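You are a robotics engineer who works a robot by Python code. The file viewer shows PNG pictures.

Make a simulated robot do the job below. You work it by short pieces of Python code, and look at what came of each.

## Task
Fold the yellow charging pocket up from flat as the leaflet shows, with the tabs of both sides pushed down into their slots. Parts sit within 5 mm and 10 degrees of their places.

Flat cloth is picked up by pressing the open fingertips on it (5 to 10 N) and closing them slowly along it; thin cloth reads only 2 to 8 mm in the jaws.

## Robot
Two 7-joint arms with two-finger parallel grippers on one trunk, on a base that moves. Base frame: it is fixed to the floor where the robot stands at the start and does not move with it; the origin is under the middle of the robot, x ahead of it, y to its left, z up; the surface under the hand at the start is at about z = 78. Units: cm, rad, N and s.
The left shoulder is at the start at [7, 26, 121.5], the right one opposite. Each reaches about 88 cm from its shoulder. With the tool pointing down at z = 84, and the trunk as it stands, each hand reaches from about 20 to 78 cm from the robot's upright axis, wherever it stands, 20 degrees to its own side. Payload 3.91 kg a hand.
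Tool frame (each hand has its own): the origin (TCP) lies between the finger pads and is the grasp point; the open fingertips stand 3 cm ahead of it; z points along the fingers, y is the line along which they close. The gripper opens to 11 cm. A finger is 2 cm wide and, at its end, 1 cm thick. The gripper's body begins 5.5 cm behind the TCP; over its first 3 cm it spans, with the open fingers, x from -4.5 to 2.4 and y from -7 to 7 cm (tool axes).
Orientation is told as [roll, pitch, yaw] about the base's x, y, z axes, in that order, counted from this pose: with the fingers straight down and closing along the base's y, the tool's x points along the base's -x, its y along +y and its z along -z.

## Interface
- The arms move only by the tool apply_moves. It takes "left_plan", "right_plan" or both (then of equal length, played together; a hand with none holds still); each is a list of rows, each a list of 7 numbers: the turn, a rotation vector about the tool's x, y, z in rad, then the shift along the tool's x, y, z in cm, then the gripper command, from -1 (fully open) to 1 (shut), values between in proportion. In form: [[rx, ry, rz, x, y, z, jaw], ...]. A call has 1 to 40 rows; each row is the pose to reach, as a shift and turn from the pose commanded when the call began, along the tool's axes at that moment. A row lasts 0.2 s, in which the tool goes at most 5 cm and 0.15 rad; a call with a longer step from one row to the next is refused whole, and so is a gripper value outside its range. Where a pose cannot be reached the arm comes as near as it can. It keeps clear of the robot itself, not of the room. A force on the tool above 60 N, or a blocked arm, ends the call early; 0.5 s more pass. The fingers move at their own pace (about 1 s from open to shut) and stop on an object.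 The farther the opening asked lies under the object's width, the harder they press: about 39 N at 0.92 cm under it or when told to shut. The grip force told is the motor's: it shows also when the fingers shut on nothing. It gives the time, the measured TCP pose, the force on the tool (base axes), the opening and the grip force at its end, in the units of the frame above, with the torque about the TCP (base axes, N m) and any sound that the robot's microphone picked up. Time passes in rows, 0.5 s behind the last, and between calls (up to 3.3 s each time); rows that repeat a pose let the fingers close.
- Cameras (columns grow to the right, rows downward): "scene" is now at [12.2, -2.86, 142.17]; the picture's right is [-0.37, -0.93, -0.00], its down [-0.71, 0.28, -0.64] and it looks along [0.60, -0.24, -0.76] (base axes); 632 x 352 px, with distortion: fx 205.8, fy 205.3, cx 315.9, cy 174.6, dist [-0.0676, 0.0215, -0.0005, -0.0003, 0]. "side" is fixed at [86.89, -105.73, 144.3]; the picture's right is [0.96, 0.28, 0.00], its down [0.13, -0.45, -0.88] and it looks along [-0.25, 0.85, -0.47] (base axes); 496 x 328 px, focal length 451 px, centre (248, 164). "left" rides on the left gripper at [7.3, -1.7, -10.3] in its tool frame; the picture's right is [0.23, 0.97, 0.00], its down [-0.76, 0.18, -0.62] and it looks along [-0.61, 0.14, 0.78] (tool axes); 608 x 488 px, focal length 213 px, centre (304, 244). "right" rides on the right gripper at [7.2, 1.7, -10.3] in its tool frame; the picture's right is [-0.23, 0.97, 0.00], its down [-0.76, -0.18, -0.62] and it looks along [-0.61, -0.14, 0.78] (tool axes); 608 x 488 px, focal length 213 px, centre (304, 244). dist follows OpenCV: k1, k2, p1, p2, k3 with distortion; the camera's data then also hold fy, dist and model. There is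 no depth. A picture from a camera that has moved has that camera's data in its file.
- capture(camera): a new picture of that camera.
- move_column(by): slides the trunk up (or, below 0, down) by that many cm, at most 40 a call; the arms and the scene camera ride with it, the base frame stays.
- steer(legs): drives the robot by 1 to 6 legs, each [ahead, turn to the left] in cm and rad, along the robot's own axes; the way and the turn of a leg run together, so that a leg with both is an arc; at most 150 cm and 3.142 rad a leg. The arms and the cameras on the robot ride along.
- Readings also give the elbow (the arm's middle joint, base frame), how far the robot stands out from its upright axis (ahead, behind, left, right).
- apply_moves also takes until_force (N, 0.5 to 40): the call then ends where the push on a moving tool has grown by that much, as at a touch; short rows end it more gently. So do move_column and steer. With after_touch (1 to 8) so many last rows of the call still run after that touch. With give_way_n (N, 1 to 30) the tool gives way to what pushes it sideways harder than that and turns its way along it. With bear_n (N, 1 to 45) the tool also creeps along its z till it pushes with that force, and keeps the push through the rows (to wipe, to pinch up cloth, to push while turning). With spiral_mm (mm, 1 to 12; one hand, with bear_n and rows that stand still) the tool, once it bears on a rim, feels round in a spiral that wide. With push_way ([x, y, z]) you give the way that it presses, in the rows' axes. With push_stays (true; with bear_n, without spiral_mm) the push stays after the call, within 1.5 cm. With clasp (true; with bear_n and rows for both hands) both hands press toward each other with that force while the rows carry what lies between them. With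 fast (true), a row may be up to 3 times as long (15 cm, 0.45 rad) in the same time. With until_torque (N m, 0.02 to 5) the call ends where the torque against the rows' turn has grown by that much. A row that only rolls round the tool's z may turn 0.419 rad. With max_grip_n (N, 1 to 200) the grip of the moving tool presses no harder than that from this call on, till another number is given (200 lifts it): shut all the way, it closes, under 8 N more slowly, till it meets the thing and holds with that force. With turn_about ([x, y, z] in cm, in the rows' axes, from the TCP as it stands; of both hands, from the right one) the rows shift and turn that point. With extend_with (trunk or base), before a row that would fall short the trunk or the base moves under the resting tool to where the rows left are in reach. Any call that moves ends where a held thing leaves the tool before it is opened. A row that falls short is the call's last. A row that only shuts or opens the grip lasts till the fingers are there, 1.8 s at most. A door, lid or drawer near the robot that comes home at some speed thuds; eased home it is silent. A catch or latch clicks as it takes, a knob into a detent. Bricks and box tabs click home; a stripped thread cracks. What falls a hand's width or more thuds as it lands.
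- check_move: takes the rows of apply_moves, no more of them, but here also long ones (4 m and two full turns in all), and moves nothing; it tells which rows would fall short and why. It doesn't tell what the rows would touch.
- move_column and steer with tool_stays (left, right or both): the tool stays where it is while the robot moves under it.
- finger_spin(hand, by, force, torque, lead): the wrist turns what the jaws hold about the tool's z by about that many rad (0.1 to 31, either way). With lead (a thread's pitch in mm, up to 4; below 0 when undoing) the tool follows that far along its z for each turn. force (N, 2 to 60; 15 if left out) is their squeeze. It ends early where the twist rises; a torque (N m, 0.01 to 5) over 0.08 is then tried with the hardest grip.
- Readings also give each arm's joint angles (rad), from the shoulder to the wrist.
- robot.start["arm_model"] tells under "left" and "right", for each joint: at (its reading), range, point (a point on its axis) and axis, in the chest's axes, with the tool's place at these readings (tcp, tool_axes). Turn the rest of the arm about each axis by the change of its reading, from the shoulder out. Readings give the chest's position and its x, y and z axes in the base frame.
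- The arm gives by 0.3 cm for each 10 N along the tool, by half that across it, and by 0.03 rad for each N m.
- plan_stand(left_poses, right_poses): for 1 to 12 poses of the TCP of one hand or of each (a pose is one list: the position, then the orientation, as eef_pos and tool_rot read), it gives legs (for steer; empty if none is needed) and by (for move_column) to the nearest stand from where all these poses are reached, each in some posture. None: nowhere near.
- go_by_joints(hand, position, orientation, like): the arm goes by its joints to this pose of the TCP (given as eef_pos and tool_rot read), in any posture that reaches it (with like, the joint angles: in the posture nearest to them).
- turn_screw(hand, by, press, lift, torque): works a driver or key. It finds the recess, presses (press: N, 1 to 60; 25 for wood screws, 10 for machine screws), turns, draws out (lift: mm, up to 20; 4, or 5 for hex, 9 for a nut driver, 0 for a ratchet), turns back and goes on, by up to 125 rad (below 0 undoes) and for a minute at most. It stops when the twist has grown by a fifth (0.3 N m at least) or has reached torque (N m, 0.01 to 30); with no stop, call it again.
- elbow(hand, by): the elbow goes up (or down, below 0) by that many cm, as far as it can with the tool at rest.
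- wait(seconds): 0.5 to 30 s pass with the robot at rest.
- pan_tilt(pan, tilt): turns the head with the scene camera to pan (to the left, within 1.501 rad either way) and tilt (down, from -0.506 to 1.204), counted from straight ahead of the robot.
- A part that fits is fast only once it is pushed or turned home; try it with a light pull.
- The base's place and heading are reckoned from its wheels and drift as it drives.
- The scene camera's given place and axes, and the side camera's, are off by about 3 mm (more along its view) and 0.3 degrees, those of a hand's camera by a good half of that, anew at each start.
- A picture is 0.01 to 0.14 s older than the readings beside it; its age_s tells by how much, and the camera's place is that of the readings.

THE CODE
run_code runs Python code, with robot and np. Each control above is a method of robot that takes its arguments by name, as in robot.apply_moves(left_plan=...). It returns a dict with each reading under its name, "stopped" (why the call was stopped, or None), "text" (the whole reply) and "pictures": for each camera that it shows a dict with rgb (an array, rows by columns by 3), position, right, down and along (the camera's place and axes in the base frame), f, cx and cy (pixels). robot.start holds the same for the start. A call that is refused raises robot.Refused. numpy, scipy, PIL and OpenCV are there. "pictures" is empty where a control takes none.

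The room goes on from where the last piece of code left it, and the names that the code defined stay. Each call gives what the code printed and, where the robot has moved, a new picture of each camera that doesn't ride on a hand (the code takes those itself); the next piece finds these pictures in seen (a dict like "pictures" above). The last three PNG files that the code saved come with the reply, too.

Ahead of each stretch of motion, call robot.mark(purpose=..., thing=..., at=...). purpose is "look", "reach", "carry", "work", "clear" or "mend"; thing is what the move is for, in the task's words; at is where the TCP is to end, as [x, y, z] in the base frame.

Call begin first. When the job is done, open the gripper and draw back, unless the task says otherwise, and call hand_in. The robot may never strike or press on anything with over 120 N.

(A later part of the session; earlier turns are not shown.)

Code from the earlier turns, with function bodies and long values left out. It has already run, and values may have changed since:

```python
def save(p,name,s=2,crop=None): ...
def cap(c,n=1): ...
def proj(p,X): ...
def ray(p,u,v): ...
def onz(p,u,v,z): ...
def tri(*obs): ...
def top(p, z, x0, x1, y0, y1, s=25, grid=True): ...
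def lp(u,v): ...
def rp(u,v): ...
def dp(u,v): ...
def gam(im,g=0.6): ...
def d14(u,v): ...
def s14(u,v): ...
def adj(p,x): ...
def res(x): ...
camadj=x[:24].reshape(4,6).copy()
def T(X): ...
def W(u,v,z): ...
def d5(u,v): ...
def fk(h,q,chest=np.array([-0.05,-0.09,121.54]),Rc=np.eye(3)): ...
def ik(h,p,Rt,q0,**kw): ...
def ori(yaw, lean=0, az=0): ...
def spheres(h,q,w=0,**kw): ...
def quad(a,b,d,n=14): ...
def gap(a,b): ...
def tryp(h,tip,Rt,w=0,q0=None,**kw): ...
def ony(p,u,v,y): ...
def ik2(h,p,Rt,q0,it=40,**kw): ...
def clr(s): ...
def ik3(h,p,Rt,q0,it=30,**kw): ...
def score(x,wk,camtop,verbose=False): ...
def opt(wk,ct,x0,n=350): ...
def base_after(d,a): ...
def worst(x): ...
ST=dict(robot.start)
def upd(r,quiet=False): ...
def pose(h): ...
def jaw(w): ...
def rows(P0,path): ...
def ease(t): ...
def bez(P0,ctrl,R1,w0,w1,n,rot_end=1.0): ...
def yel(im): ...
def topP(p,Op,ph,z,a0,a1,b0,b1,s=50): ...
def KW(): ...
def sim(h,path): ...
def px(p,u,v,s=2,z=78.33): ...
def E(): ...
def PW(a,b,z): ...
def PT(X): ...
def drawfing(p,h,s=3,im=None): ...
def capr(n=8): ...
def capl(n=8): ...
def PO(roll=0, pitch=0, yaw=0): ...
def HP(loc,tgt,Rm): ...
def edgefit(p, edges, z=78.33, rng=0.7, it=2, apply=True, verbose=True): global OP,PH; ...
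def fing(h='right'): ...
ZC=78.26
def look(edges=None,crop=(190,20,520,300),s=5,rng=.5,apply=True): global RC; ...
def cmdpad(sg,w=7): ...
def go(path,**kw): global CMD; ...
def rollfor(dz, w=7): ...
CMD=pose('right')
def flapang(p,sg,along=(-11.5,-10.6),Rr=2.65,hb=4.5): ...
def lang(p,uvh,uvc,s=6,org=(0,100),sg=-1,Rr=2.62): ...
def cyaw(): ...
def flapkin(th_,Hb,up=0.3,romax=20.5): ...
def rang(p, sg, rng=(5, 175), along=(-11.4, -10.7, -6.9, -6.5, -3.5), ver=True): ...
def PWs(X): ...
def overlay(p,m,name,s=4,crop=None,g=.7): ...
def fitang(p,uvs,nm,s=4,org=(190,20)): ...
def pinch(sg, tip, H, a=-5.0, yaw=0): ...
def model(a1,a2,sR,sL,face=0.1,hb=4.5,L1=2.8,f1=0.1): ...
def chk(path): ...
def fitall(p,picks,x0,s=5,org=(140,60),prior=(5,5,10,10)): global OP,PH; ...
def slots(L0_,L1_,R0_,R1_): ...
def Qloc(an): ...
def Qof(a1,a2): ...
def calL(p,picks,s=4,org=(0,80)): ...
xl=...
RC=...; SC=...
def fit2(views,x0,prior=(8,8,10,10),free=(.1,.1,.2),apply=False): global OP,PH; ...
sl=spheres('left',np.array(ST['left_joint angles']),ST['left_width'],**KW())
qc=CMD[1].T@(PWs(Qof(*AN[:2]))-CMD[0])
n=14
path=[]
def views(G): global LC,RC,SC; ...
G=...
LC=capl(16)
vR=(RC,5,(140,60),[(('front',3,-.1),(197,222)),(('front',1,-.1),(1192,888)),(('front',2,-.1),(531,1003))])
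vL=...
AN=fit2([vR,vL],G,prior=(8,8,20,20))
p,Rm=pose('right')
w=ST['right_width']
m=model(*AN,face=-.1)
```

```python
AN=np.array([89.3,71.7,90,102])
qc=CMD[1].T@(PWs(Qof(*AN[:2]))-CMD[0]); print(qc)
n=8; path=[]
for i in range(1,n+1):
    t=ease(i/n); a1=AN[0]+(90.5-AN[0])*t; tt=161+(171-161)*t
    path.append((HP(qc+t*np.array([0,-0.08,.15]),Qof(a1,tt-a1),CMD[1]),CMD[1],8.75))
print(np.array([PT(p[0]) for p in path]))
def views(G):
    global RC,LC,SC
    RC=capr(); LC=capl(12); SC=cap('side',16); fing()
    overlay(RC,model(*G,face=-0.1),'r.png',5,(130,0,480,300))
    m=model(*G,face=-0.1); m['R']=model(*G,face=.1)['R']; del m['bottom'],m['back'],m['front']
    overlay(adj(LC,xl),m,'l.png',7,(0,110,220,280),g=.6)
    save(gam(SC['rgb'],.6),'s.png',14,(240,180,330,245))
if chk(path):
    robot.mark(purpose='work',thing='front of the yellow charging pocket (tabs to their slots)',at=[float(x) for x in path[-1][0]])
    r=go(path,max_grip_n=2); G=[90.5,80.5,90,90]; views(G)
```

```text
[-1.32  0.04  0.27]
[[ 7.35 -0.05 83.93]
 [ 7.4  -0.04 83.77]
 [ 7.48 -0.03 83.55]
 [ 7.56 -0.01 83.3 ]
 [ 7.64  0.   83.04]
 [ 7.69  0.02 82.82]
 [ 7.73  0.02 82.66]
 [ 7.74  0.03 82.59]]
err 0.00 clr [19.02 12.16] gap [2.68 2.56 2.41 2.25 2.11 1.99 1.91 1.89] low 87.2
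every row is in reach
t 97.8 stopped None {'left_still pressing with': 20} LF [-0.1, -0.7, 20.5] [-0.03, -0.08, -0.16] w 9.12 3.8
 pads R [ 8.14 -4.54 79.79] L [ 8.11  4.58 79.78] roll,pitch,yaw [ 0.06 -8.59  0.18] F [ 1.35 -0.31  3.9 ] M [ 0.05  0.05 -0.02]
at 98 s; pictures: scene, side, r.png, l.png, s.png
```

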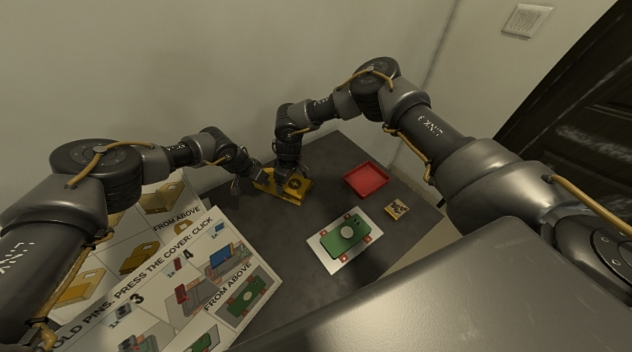

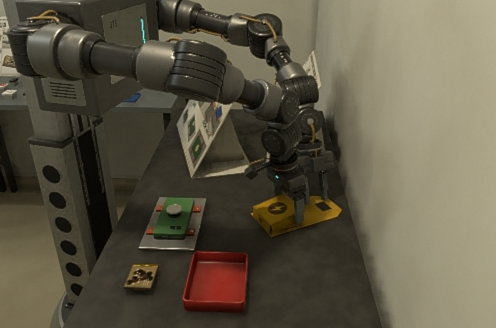

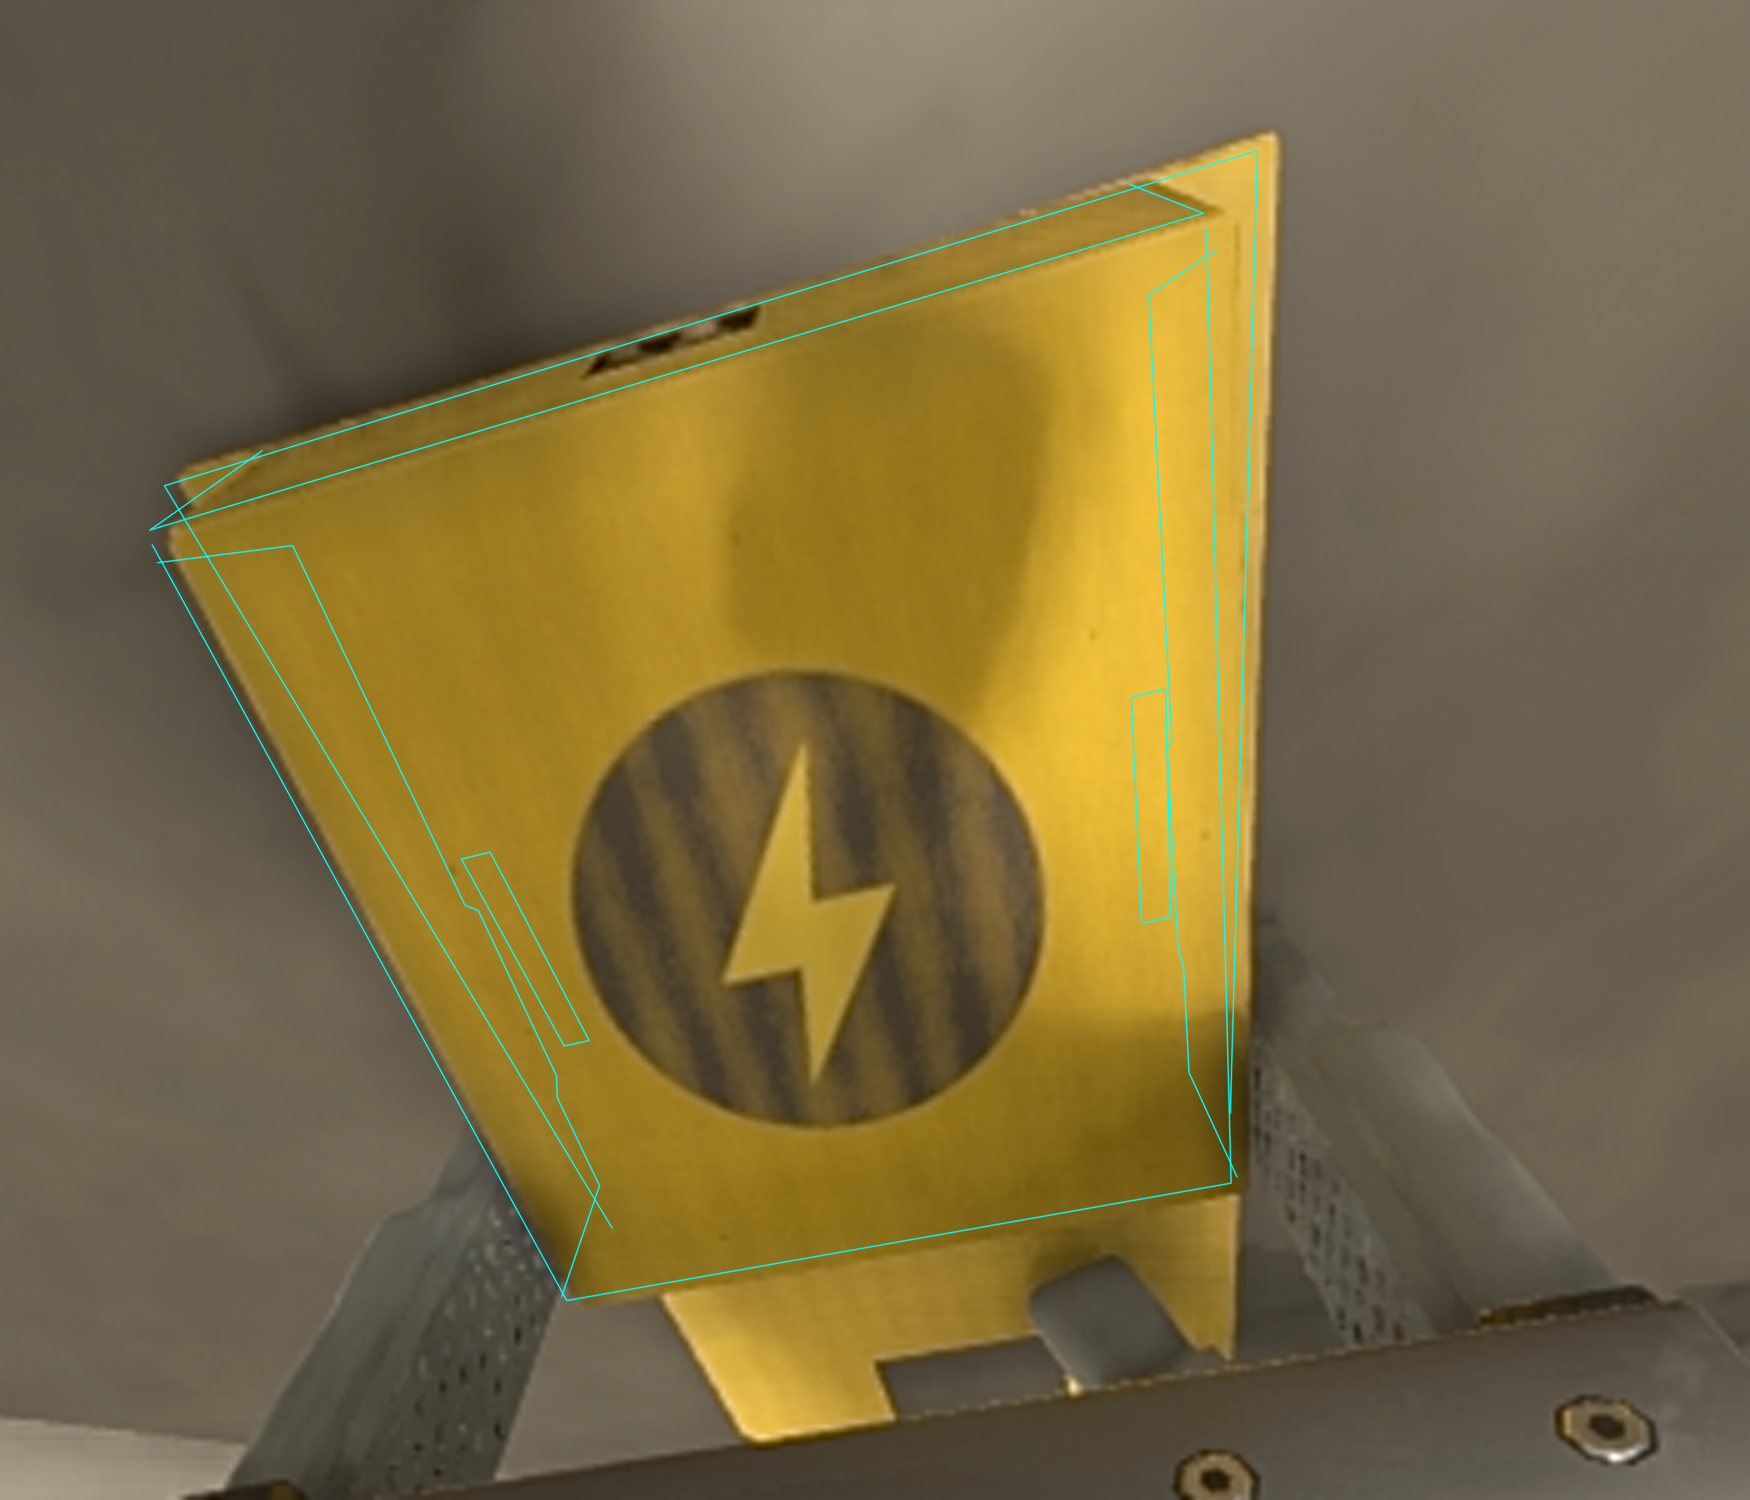

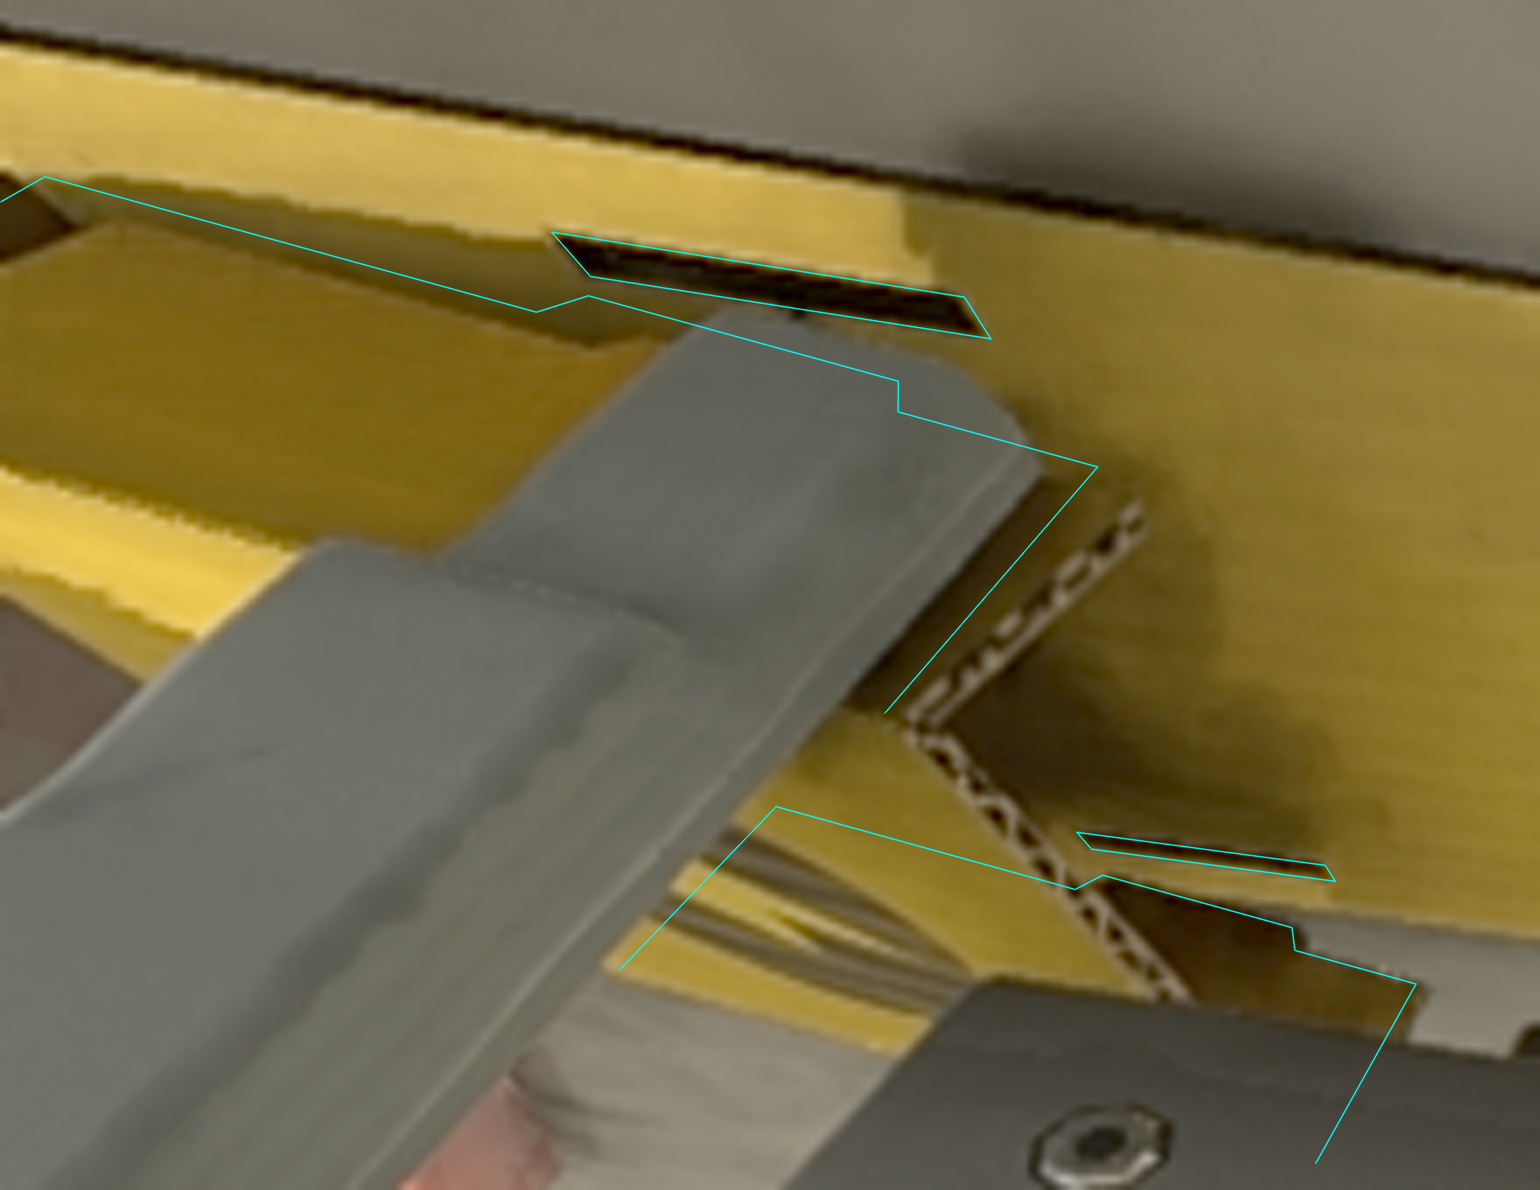

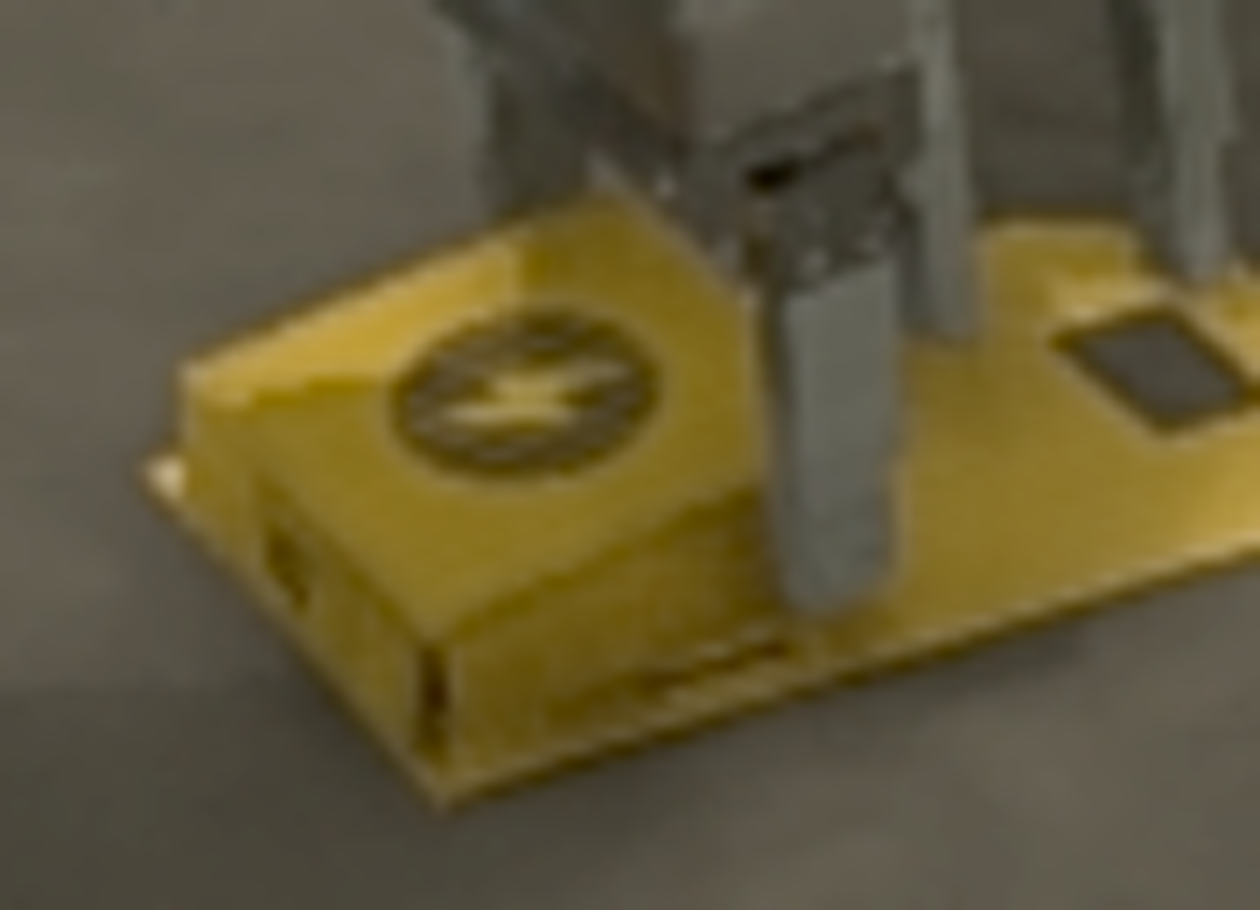

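```python
vL=(adj(LC,xl),7,(0,110),[(('L',1,-.1),(118,218)),(('L',2,-.1),(592,346)),(('L',6,-.1),(1135,500)),(('L',6,.1),(1146,526)),(('L',7,0),(912,732)),(('R',4,.1),(1296,926)),(('R',5,.1),(1308,950)),(('R',6,.1),(1426,985)),(('pt',(4.62,4.71,ZC),0),(553,233)),(('pt',(7.87,4.29,ZC),0),(988,338))])
A=fit2([vL],G,prior=(8,8,20,20)); Qloc(A)
vR=(RC,5,(130,0),[(('bottom',1,-.1),(1222,210)),(('bottom',2,-.1),(172,530)),(('front',1,-.1),(1238,1192)),(('front',2,-.1),(575,1306)),(('back',1,0),(1276,136)),(('back',2,0),(178,472))])
fit2([vR],G,free=(.3,.3,.5))
m=model(*A,face=-0.1); m['R']=model(*A,face=.1)['R']; del m['bottom'],m['back']
overlay(adj(LC,xl),m,'l.png',7,(0,110,220,280),g=.6)
print(model(*A,face=0)['L'][3:5],model(*A,face=0)['R'][3:5]); print(r['text'])
```

```text
a1,a2,sR,sL,da,db,dyaw [94.6  75.9  94.56 96.59  0.01 -0.01  0.12] res px [-0.5 -0.3 -0.2  0.6  0.2  0.6 -0.1 -0.3  0.3  0.   0.7 -0.1 -0.5 -0.1  0.  -0.1 -0.3 -0.1  0.3  0. ]
Q [ 9.3   0.   82.45] in tool [-1.56 -0.03  0.54]
a1,a2,sR,sL,da,db,dyaw [92.43 77.74 90.   90.   -0.06  0.16 -0.08] res px [ 0.5  0.8 -0.8 -0.3  1.5 -0.7  0.  -0.  -0.1  0.2 -1.   0.4]
[[ 5.34  4.17 78.85]
 [ 7.93  4.17 79.28]] [[ 5.34 -4.27 78.84]
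 [ 7.94 -4.27 79.27]]
time: 97.8
left_eef_pos: [74.45, -0.75, 81.38]
left_tool_rot: [0.002, -0.38, -0.911]
left_wrist_force: [-0.1, -0.7, 20.5]
left_still pressing with: 20
left_wrist_torque: [-0.03, -0.08, -0.16]
left_width: 4.25
left_grip_force: 0.1
left_joint angles: [1.478, -0.019, -2.091, 1.018, -0.702, 0.096, 1.817]
left_elbow: [54.1, 22.78, 116.39]
right_eef_pos: [69.17, -10.24, 82.75]
right_tool_rot: [-0.001, -0.15, 0.757]
right_wrist_force: [1.2, 0.7, 3.9]
right_wrist_torque: [0.0, 0.07, -0.02]
right_width: 9.12
right_grip_force: 3.8
right_joint angles: [1.592, 0.171, -2.131, 1.351, -0.894, 0.07, 2.044]
right_elbow: [54.72, -29.83, 120.7]
right joints allow a turn about the tool's z of: [1.222, -5.236]
trunk travel left (down, up): [-72.4, 21.6]
robot x, y, heading: [9.91, -0.3, -0.001]
stands out: [69.2, 28.4, 32.7, 37.9]
chest position: [9.59, -0.03, 121.35]
chest axes: [[1.0, 0.0034, 0.0021], [-0.0034, 1.0, -0.0001], [-0.0021, 0.0001, 1.0]]
head pan, tilt: [-0.379, 0.869]
at 98 s; pictures: l.png
```

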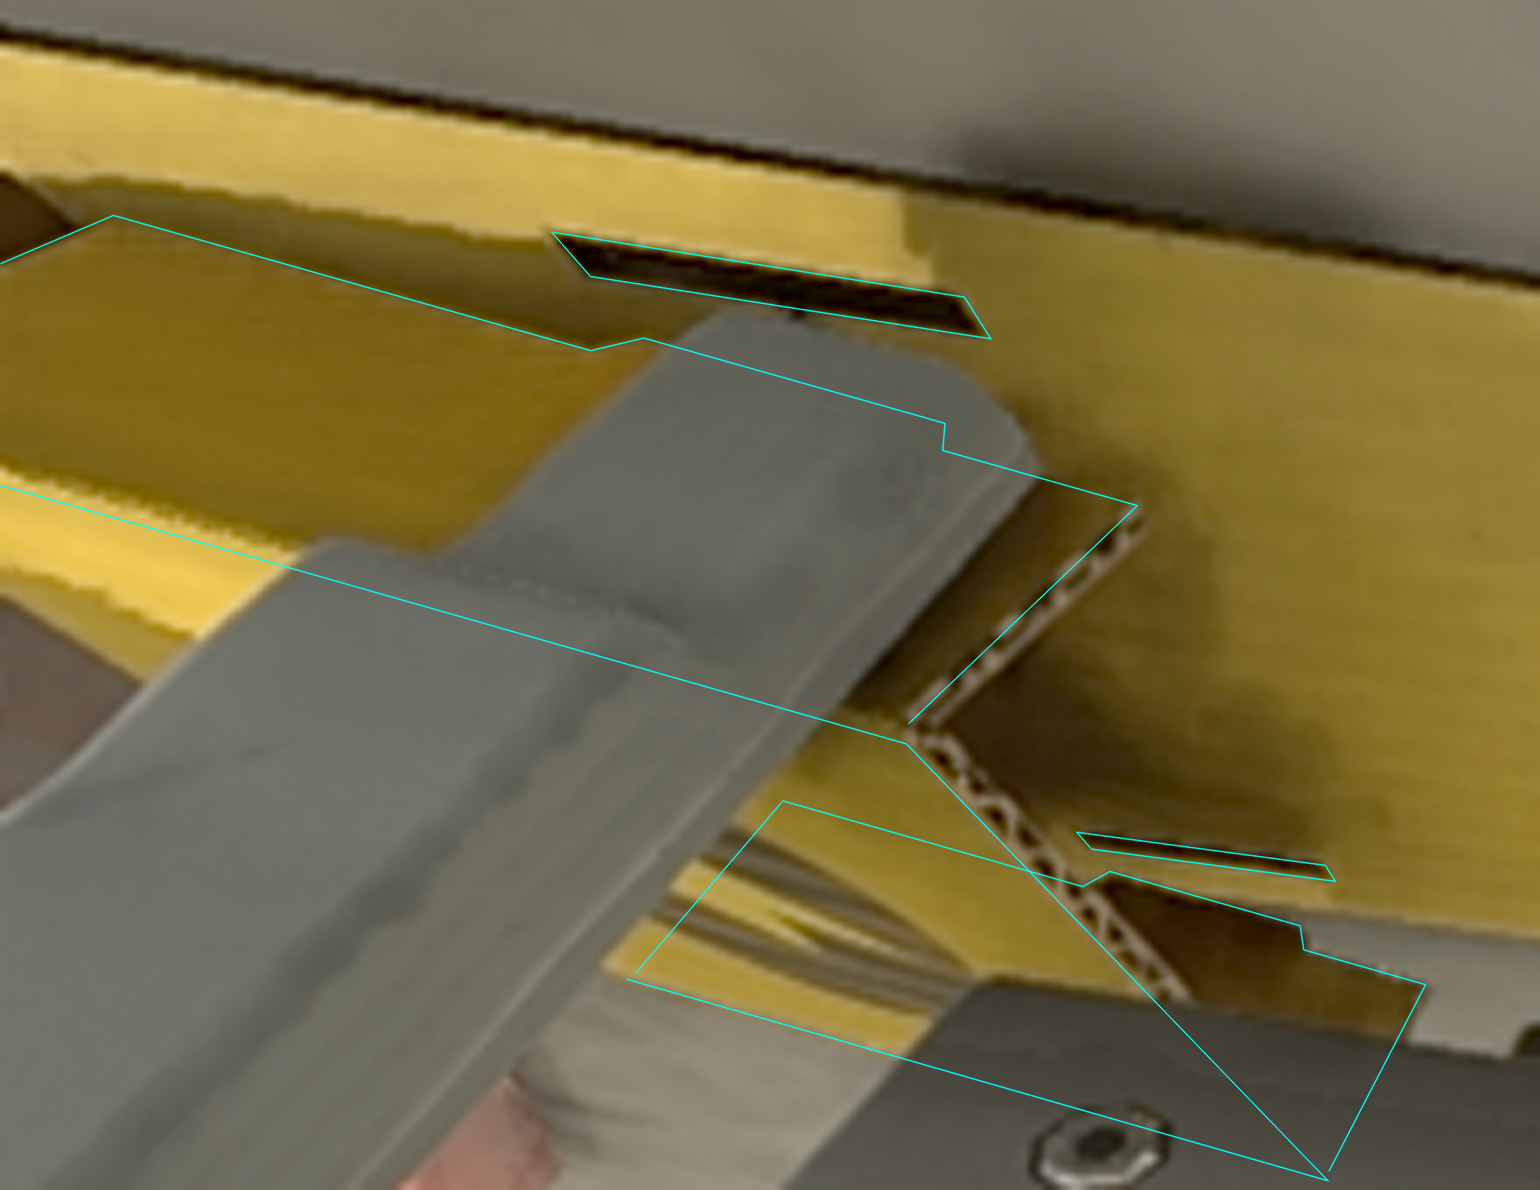

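```python
c=robot.capture(camera='left'); print(c['text'][:900])
L2=capl(12); overlay(adj(L2,xl),m,'l.png',7,(0,110,220,280),g=.6)
```

```text
taken
at 98 s; pictures: l.png
```

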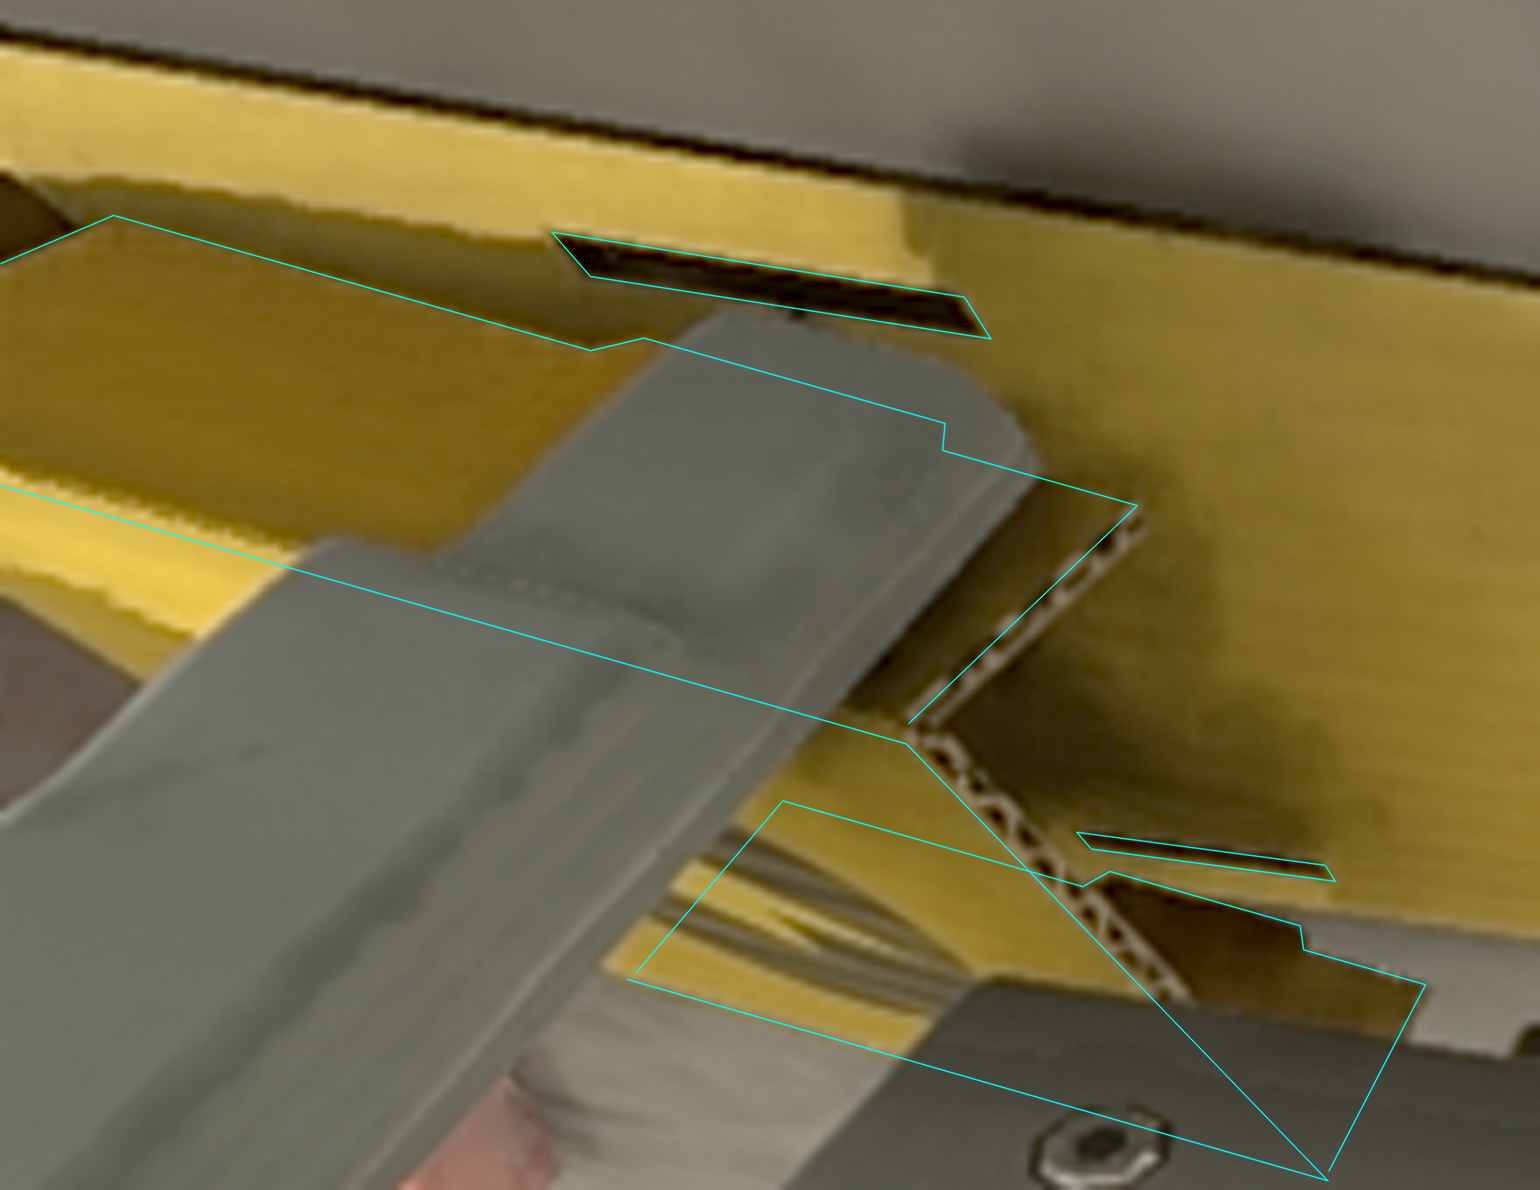

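```python
AN=np.array([94,76.5,90,96])
qc=CMD[1].T@(PWs(Qof(*AN[:2]))-CMD[0]); print(qc)
n=5; path=[]
for i in range(1,n+1):
    t=ease(i/n); a1=AN[0]+(91.5-AN[0])*t; tt=170.5+(173.5-170.5)*t
    path.append((HP(qc,Qof(a1,tt-a1),CMD[1]),CMD[1],8.75))
path+=path[-1:]*2
print(np.array([PT(p[0]) for p in path]))
robot.mark(purpose='work',thing='front of the yellow charging pocket (tabs to their slots)',at=[float(x) for x in path[-1][0]])
r=go(path,max_grip_n=1); G=[91.5,82,90,90]; views(G)
```

```text
[-1.49 -0.04  0.38]
[[ 7.74  0.03 82.55]
 [ 7.72  0.03 82.43]
 [ 7.71  0.03 82.29]
 [ 7.69  0.03 82.18]
 [ 7.68  0.03 82.13]
 [ 7.68  0.03 82.13]
 [ 7.68  0.03 82.13]]
t 99.5 stopped None {'left_mean force': [-0.01, -0.92, 21.02], 'left_still pressing with': 20, 'right_mean force': [2.14, 1.17, 2.1]} LF [0.1, -1.0, 19.9] [-0.06, -0.04, -0.07] w 9.12 3.6
 pads R [ 8.12 -4.52 79.25] L [ 8.1   4.6  79.22] roll,pitch,yaw [ 0.17 -8.71  0.18] F [ 2.65 -0.98  1.7 ] M [0.03 0.03 0.01]
at 100 s; pictures: scene, side, r.png, l.png, s.png
```

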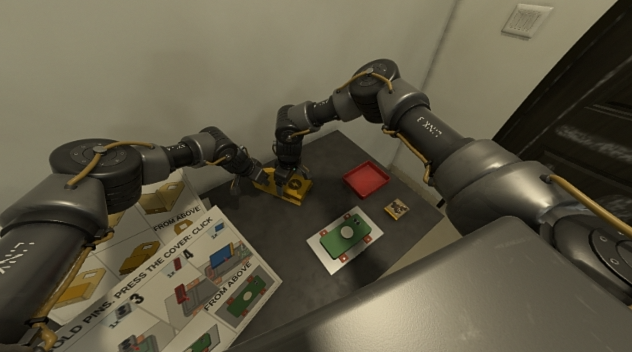

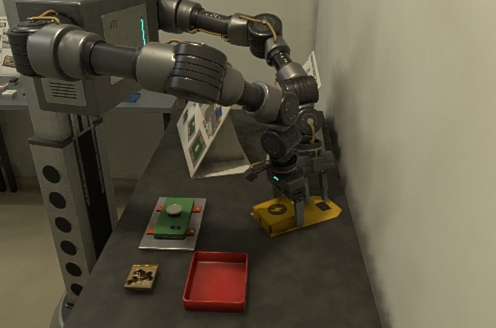

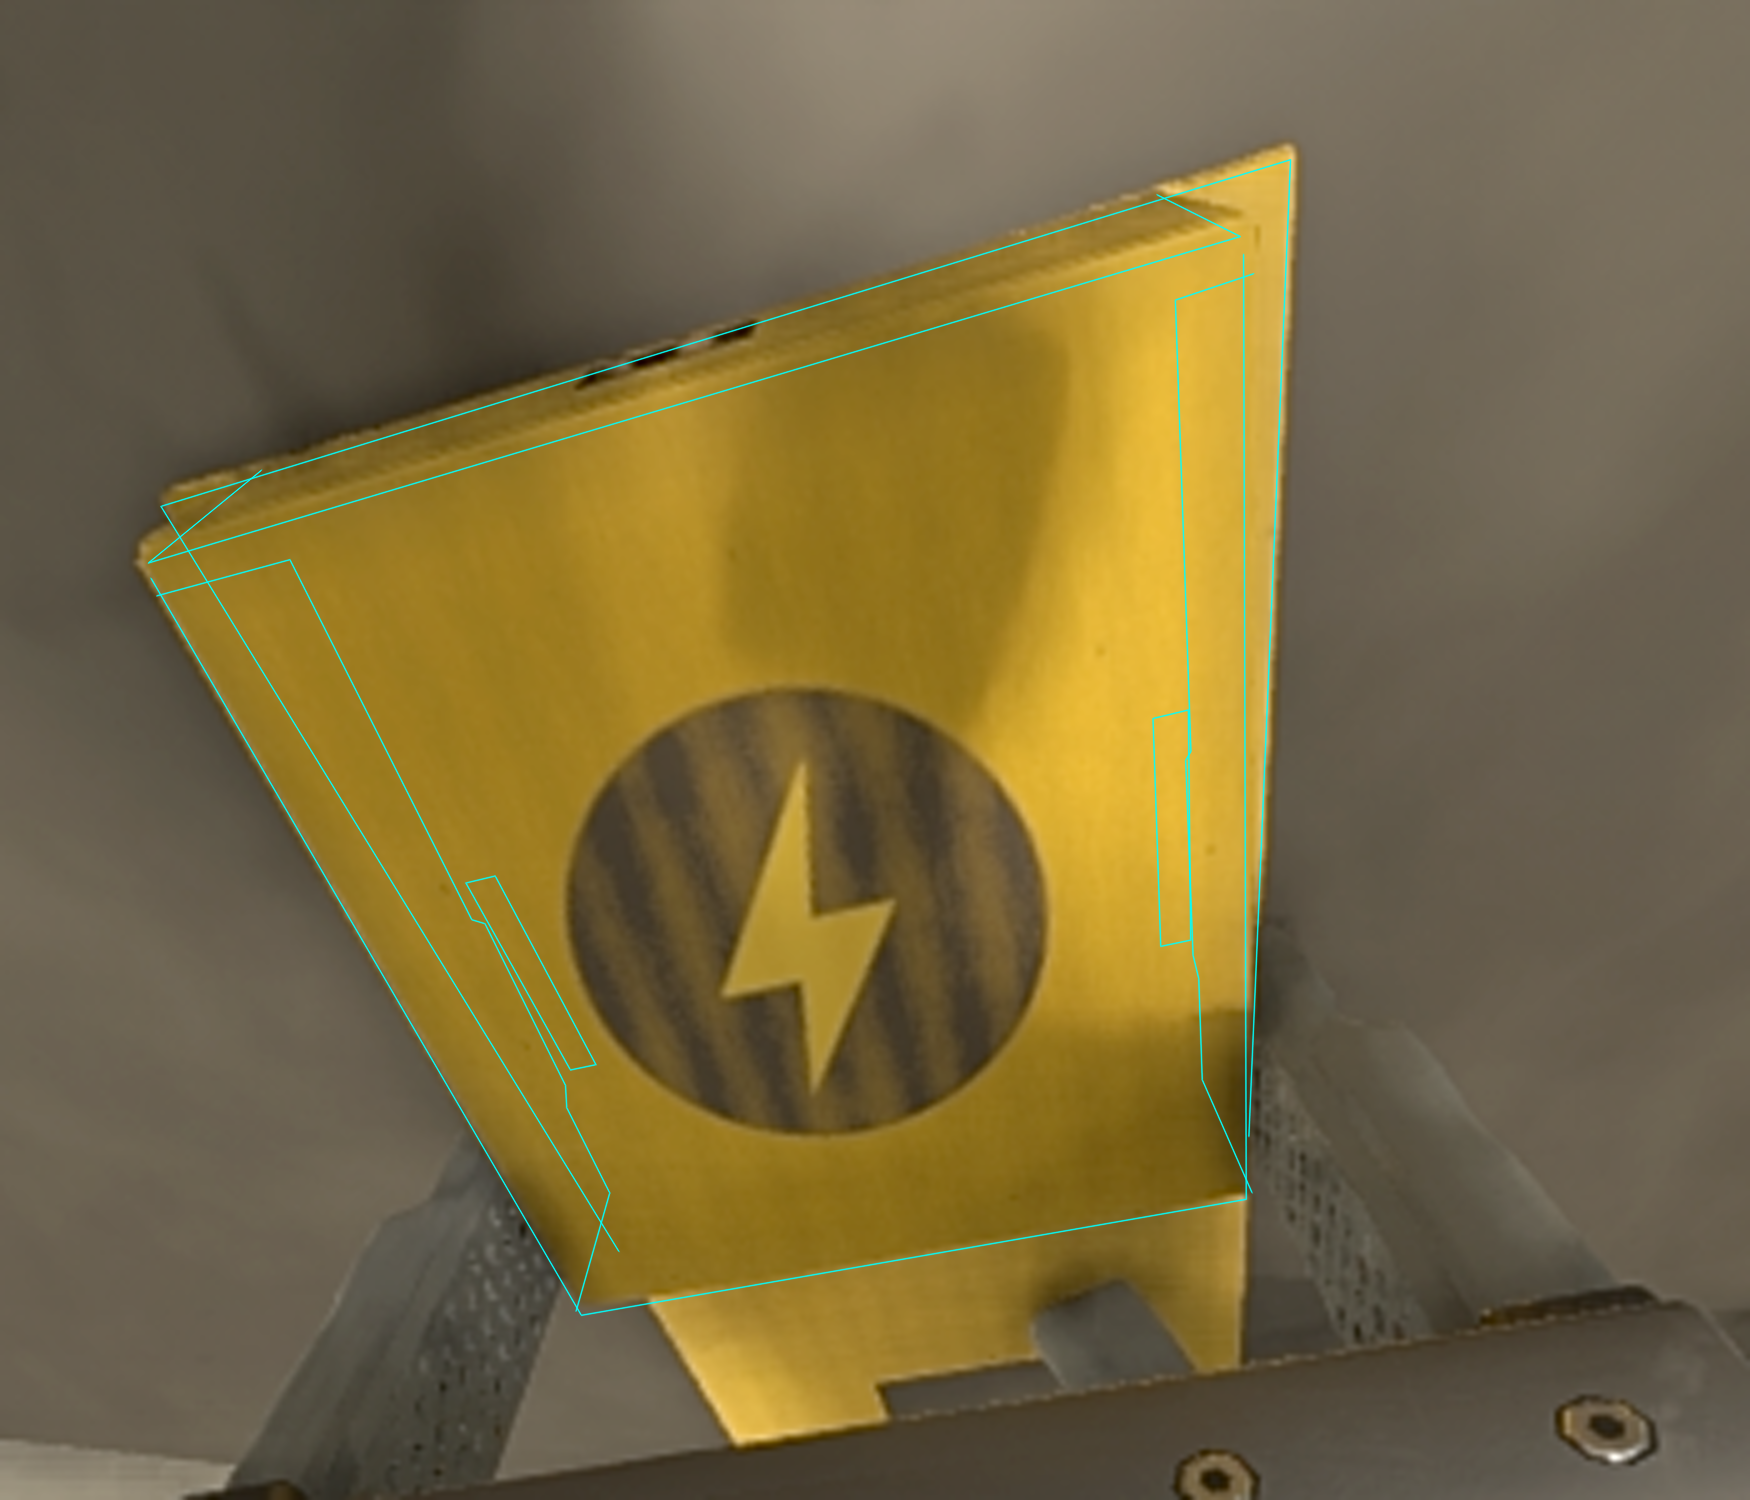

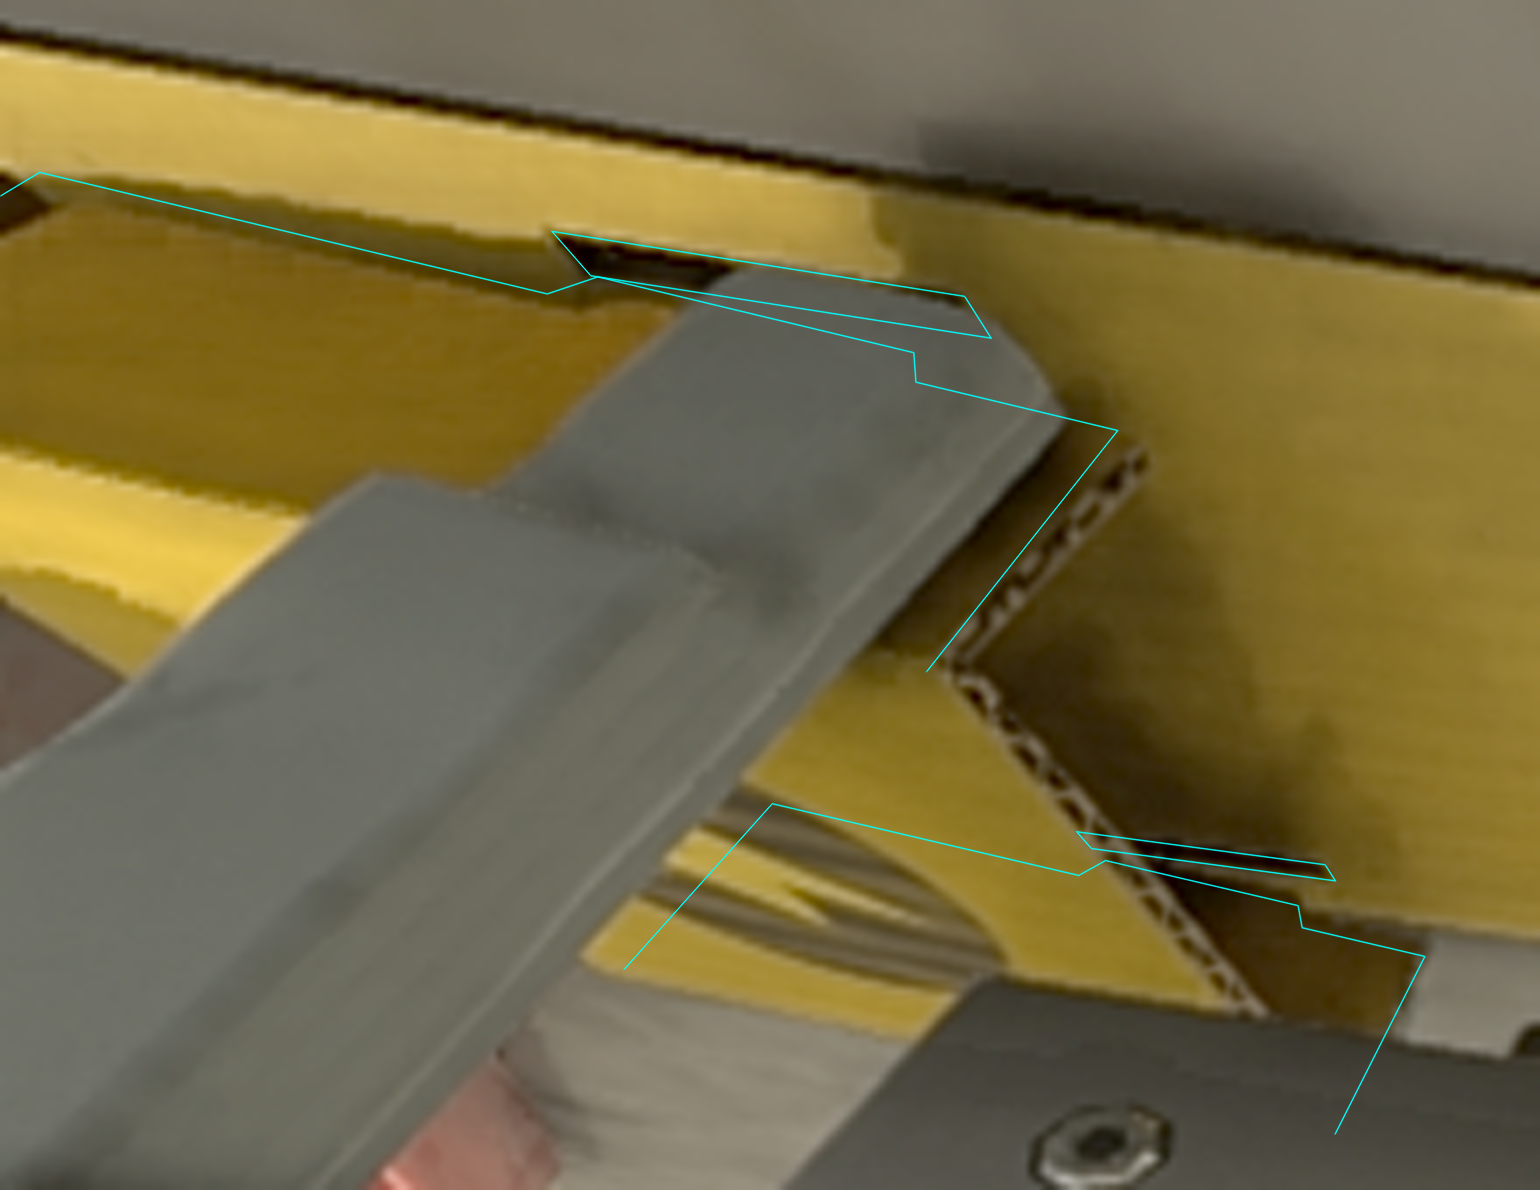

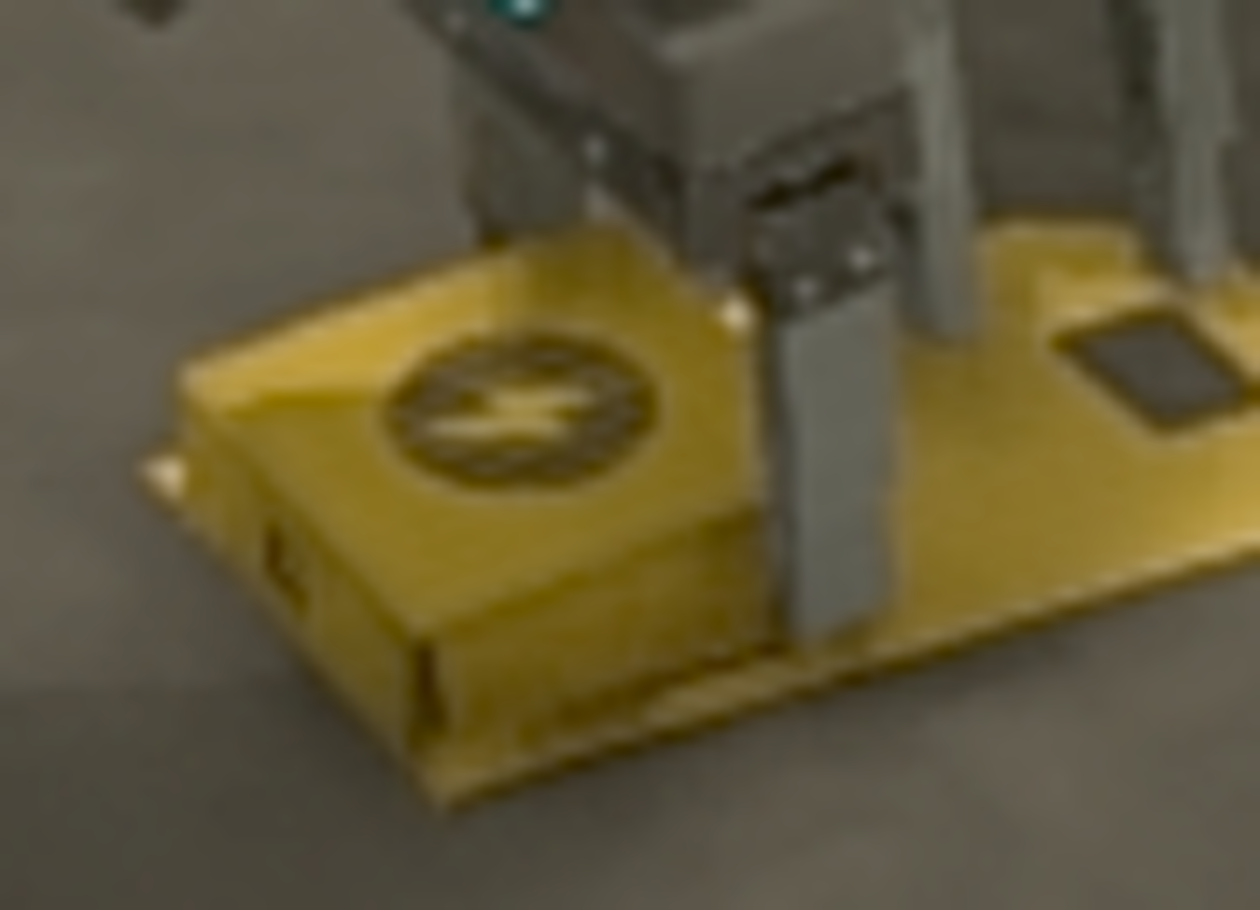

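```python
SL=[(('pt',(4.62,4.71,ZC),0),(553,233))]
vL=(adj(LC,xl),7,(0,110),[(('L',1,-.1),(82,196)),(('L',2,-.1),(578,309)),(('L',6,-.1),(1139,443)),(('L',6,.1),(1151,467)),(('L',7,0),(950,675)),(('R',4,.1),(1300,905)),(('R',6,.1),(1424,955))]+SL)
A=fit2([vL],G,prior=(8,8,20,20)); Qloc(A)
print(model(*A,face=0)['L'][3:5],model(*A,face=0)['R'][3:5])
vR=(RC,5,(130,0),[(('bottom',1,-.1),(1243,214)),(('bottom',2,-.1),(143,543)),(('front',1,-.1),(1243,1193)),(('front',2,-.1),(578,1309)),(('back',1,0),(1294,148)),(('back',2,0),(163,495))])
fit2([vR],G,free=(.3,.3,.5))
save(gam(LC['rgb'],.45),'a.png',16,(140,205,220,265))
```

```text
a1,a2,sR,sL,da,db,dyaw [93.06 80.74 91.03 94.3   0.   -0.01 -0.01] res px [-0.9  0.  -0.1  0.7  0.2  0.5 -0.1 -0.1  0.   0.3  0.4 -0.5  0.9 -0.4 -0.  -0.2]
Q [ 9.3   0.   81.94] in tool [-1.58 -0.05  0.51]
[[ 5.14  4.28 78.56]
 [ 7.75  4.28 78.84]] [[ 5.14 -4.45 78.55]
 [ 7.75 -4.45 78.83]]
a1,a2,sR,sL,da,db,dyaw [90.45 83.15 90.   90.   -0.07  0.04 -0.13] res px [ 0.5  0.1 -0.4  0.3  0.8 -0.2  0.  -0.1  0.1  0.3 -1.   0.2]
at 100 s; pictures: a.png
```

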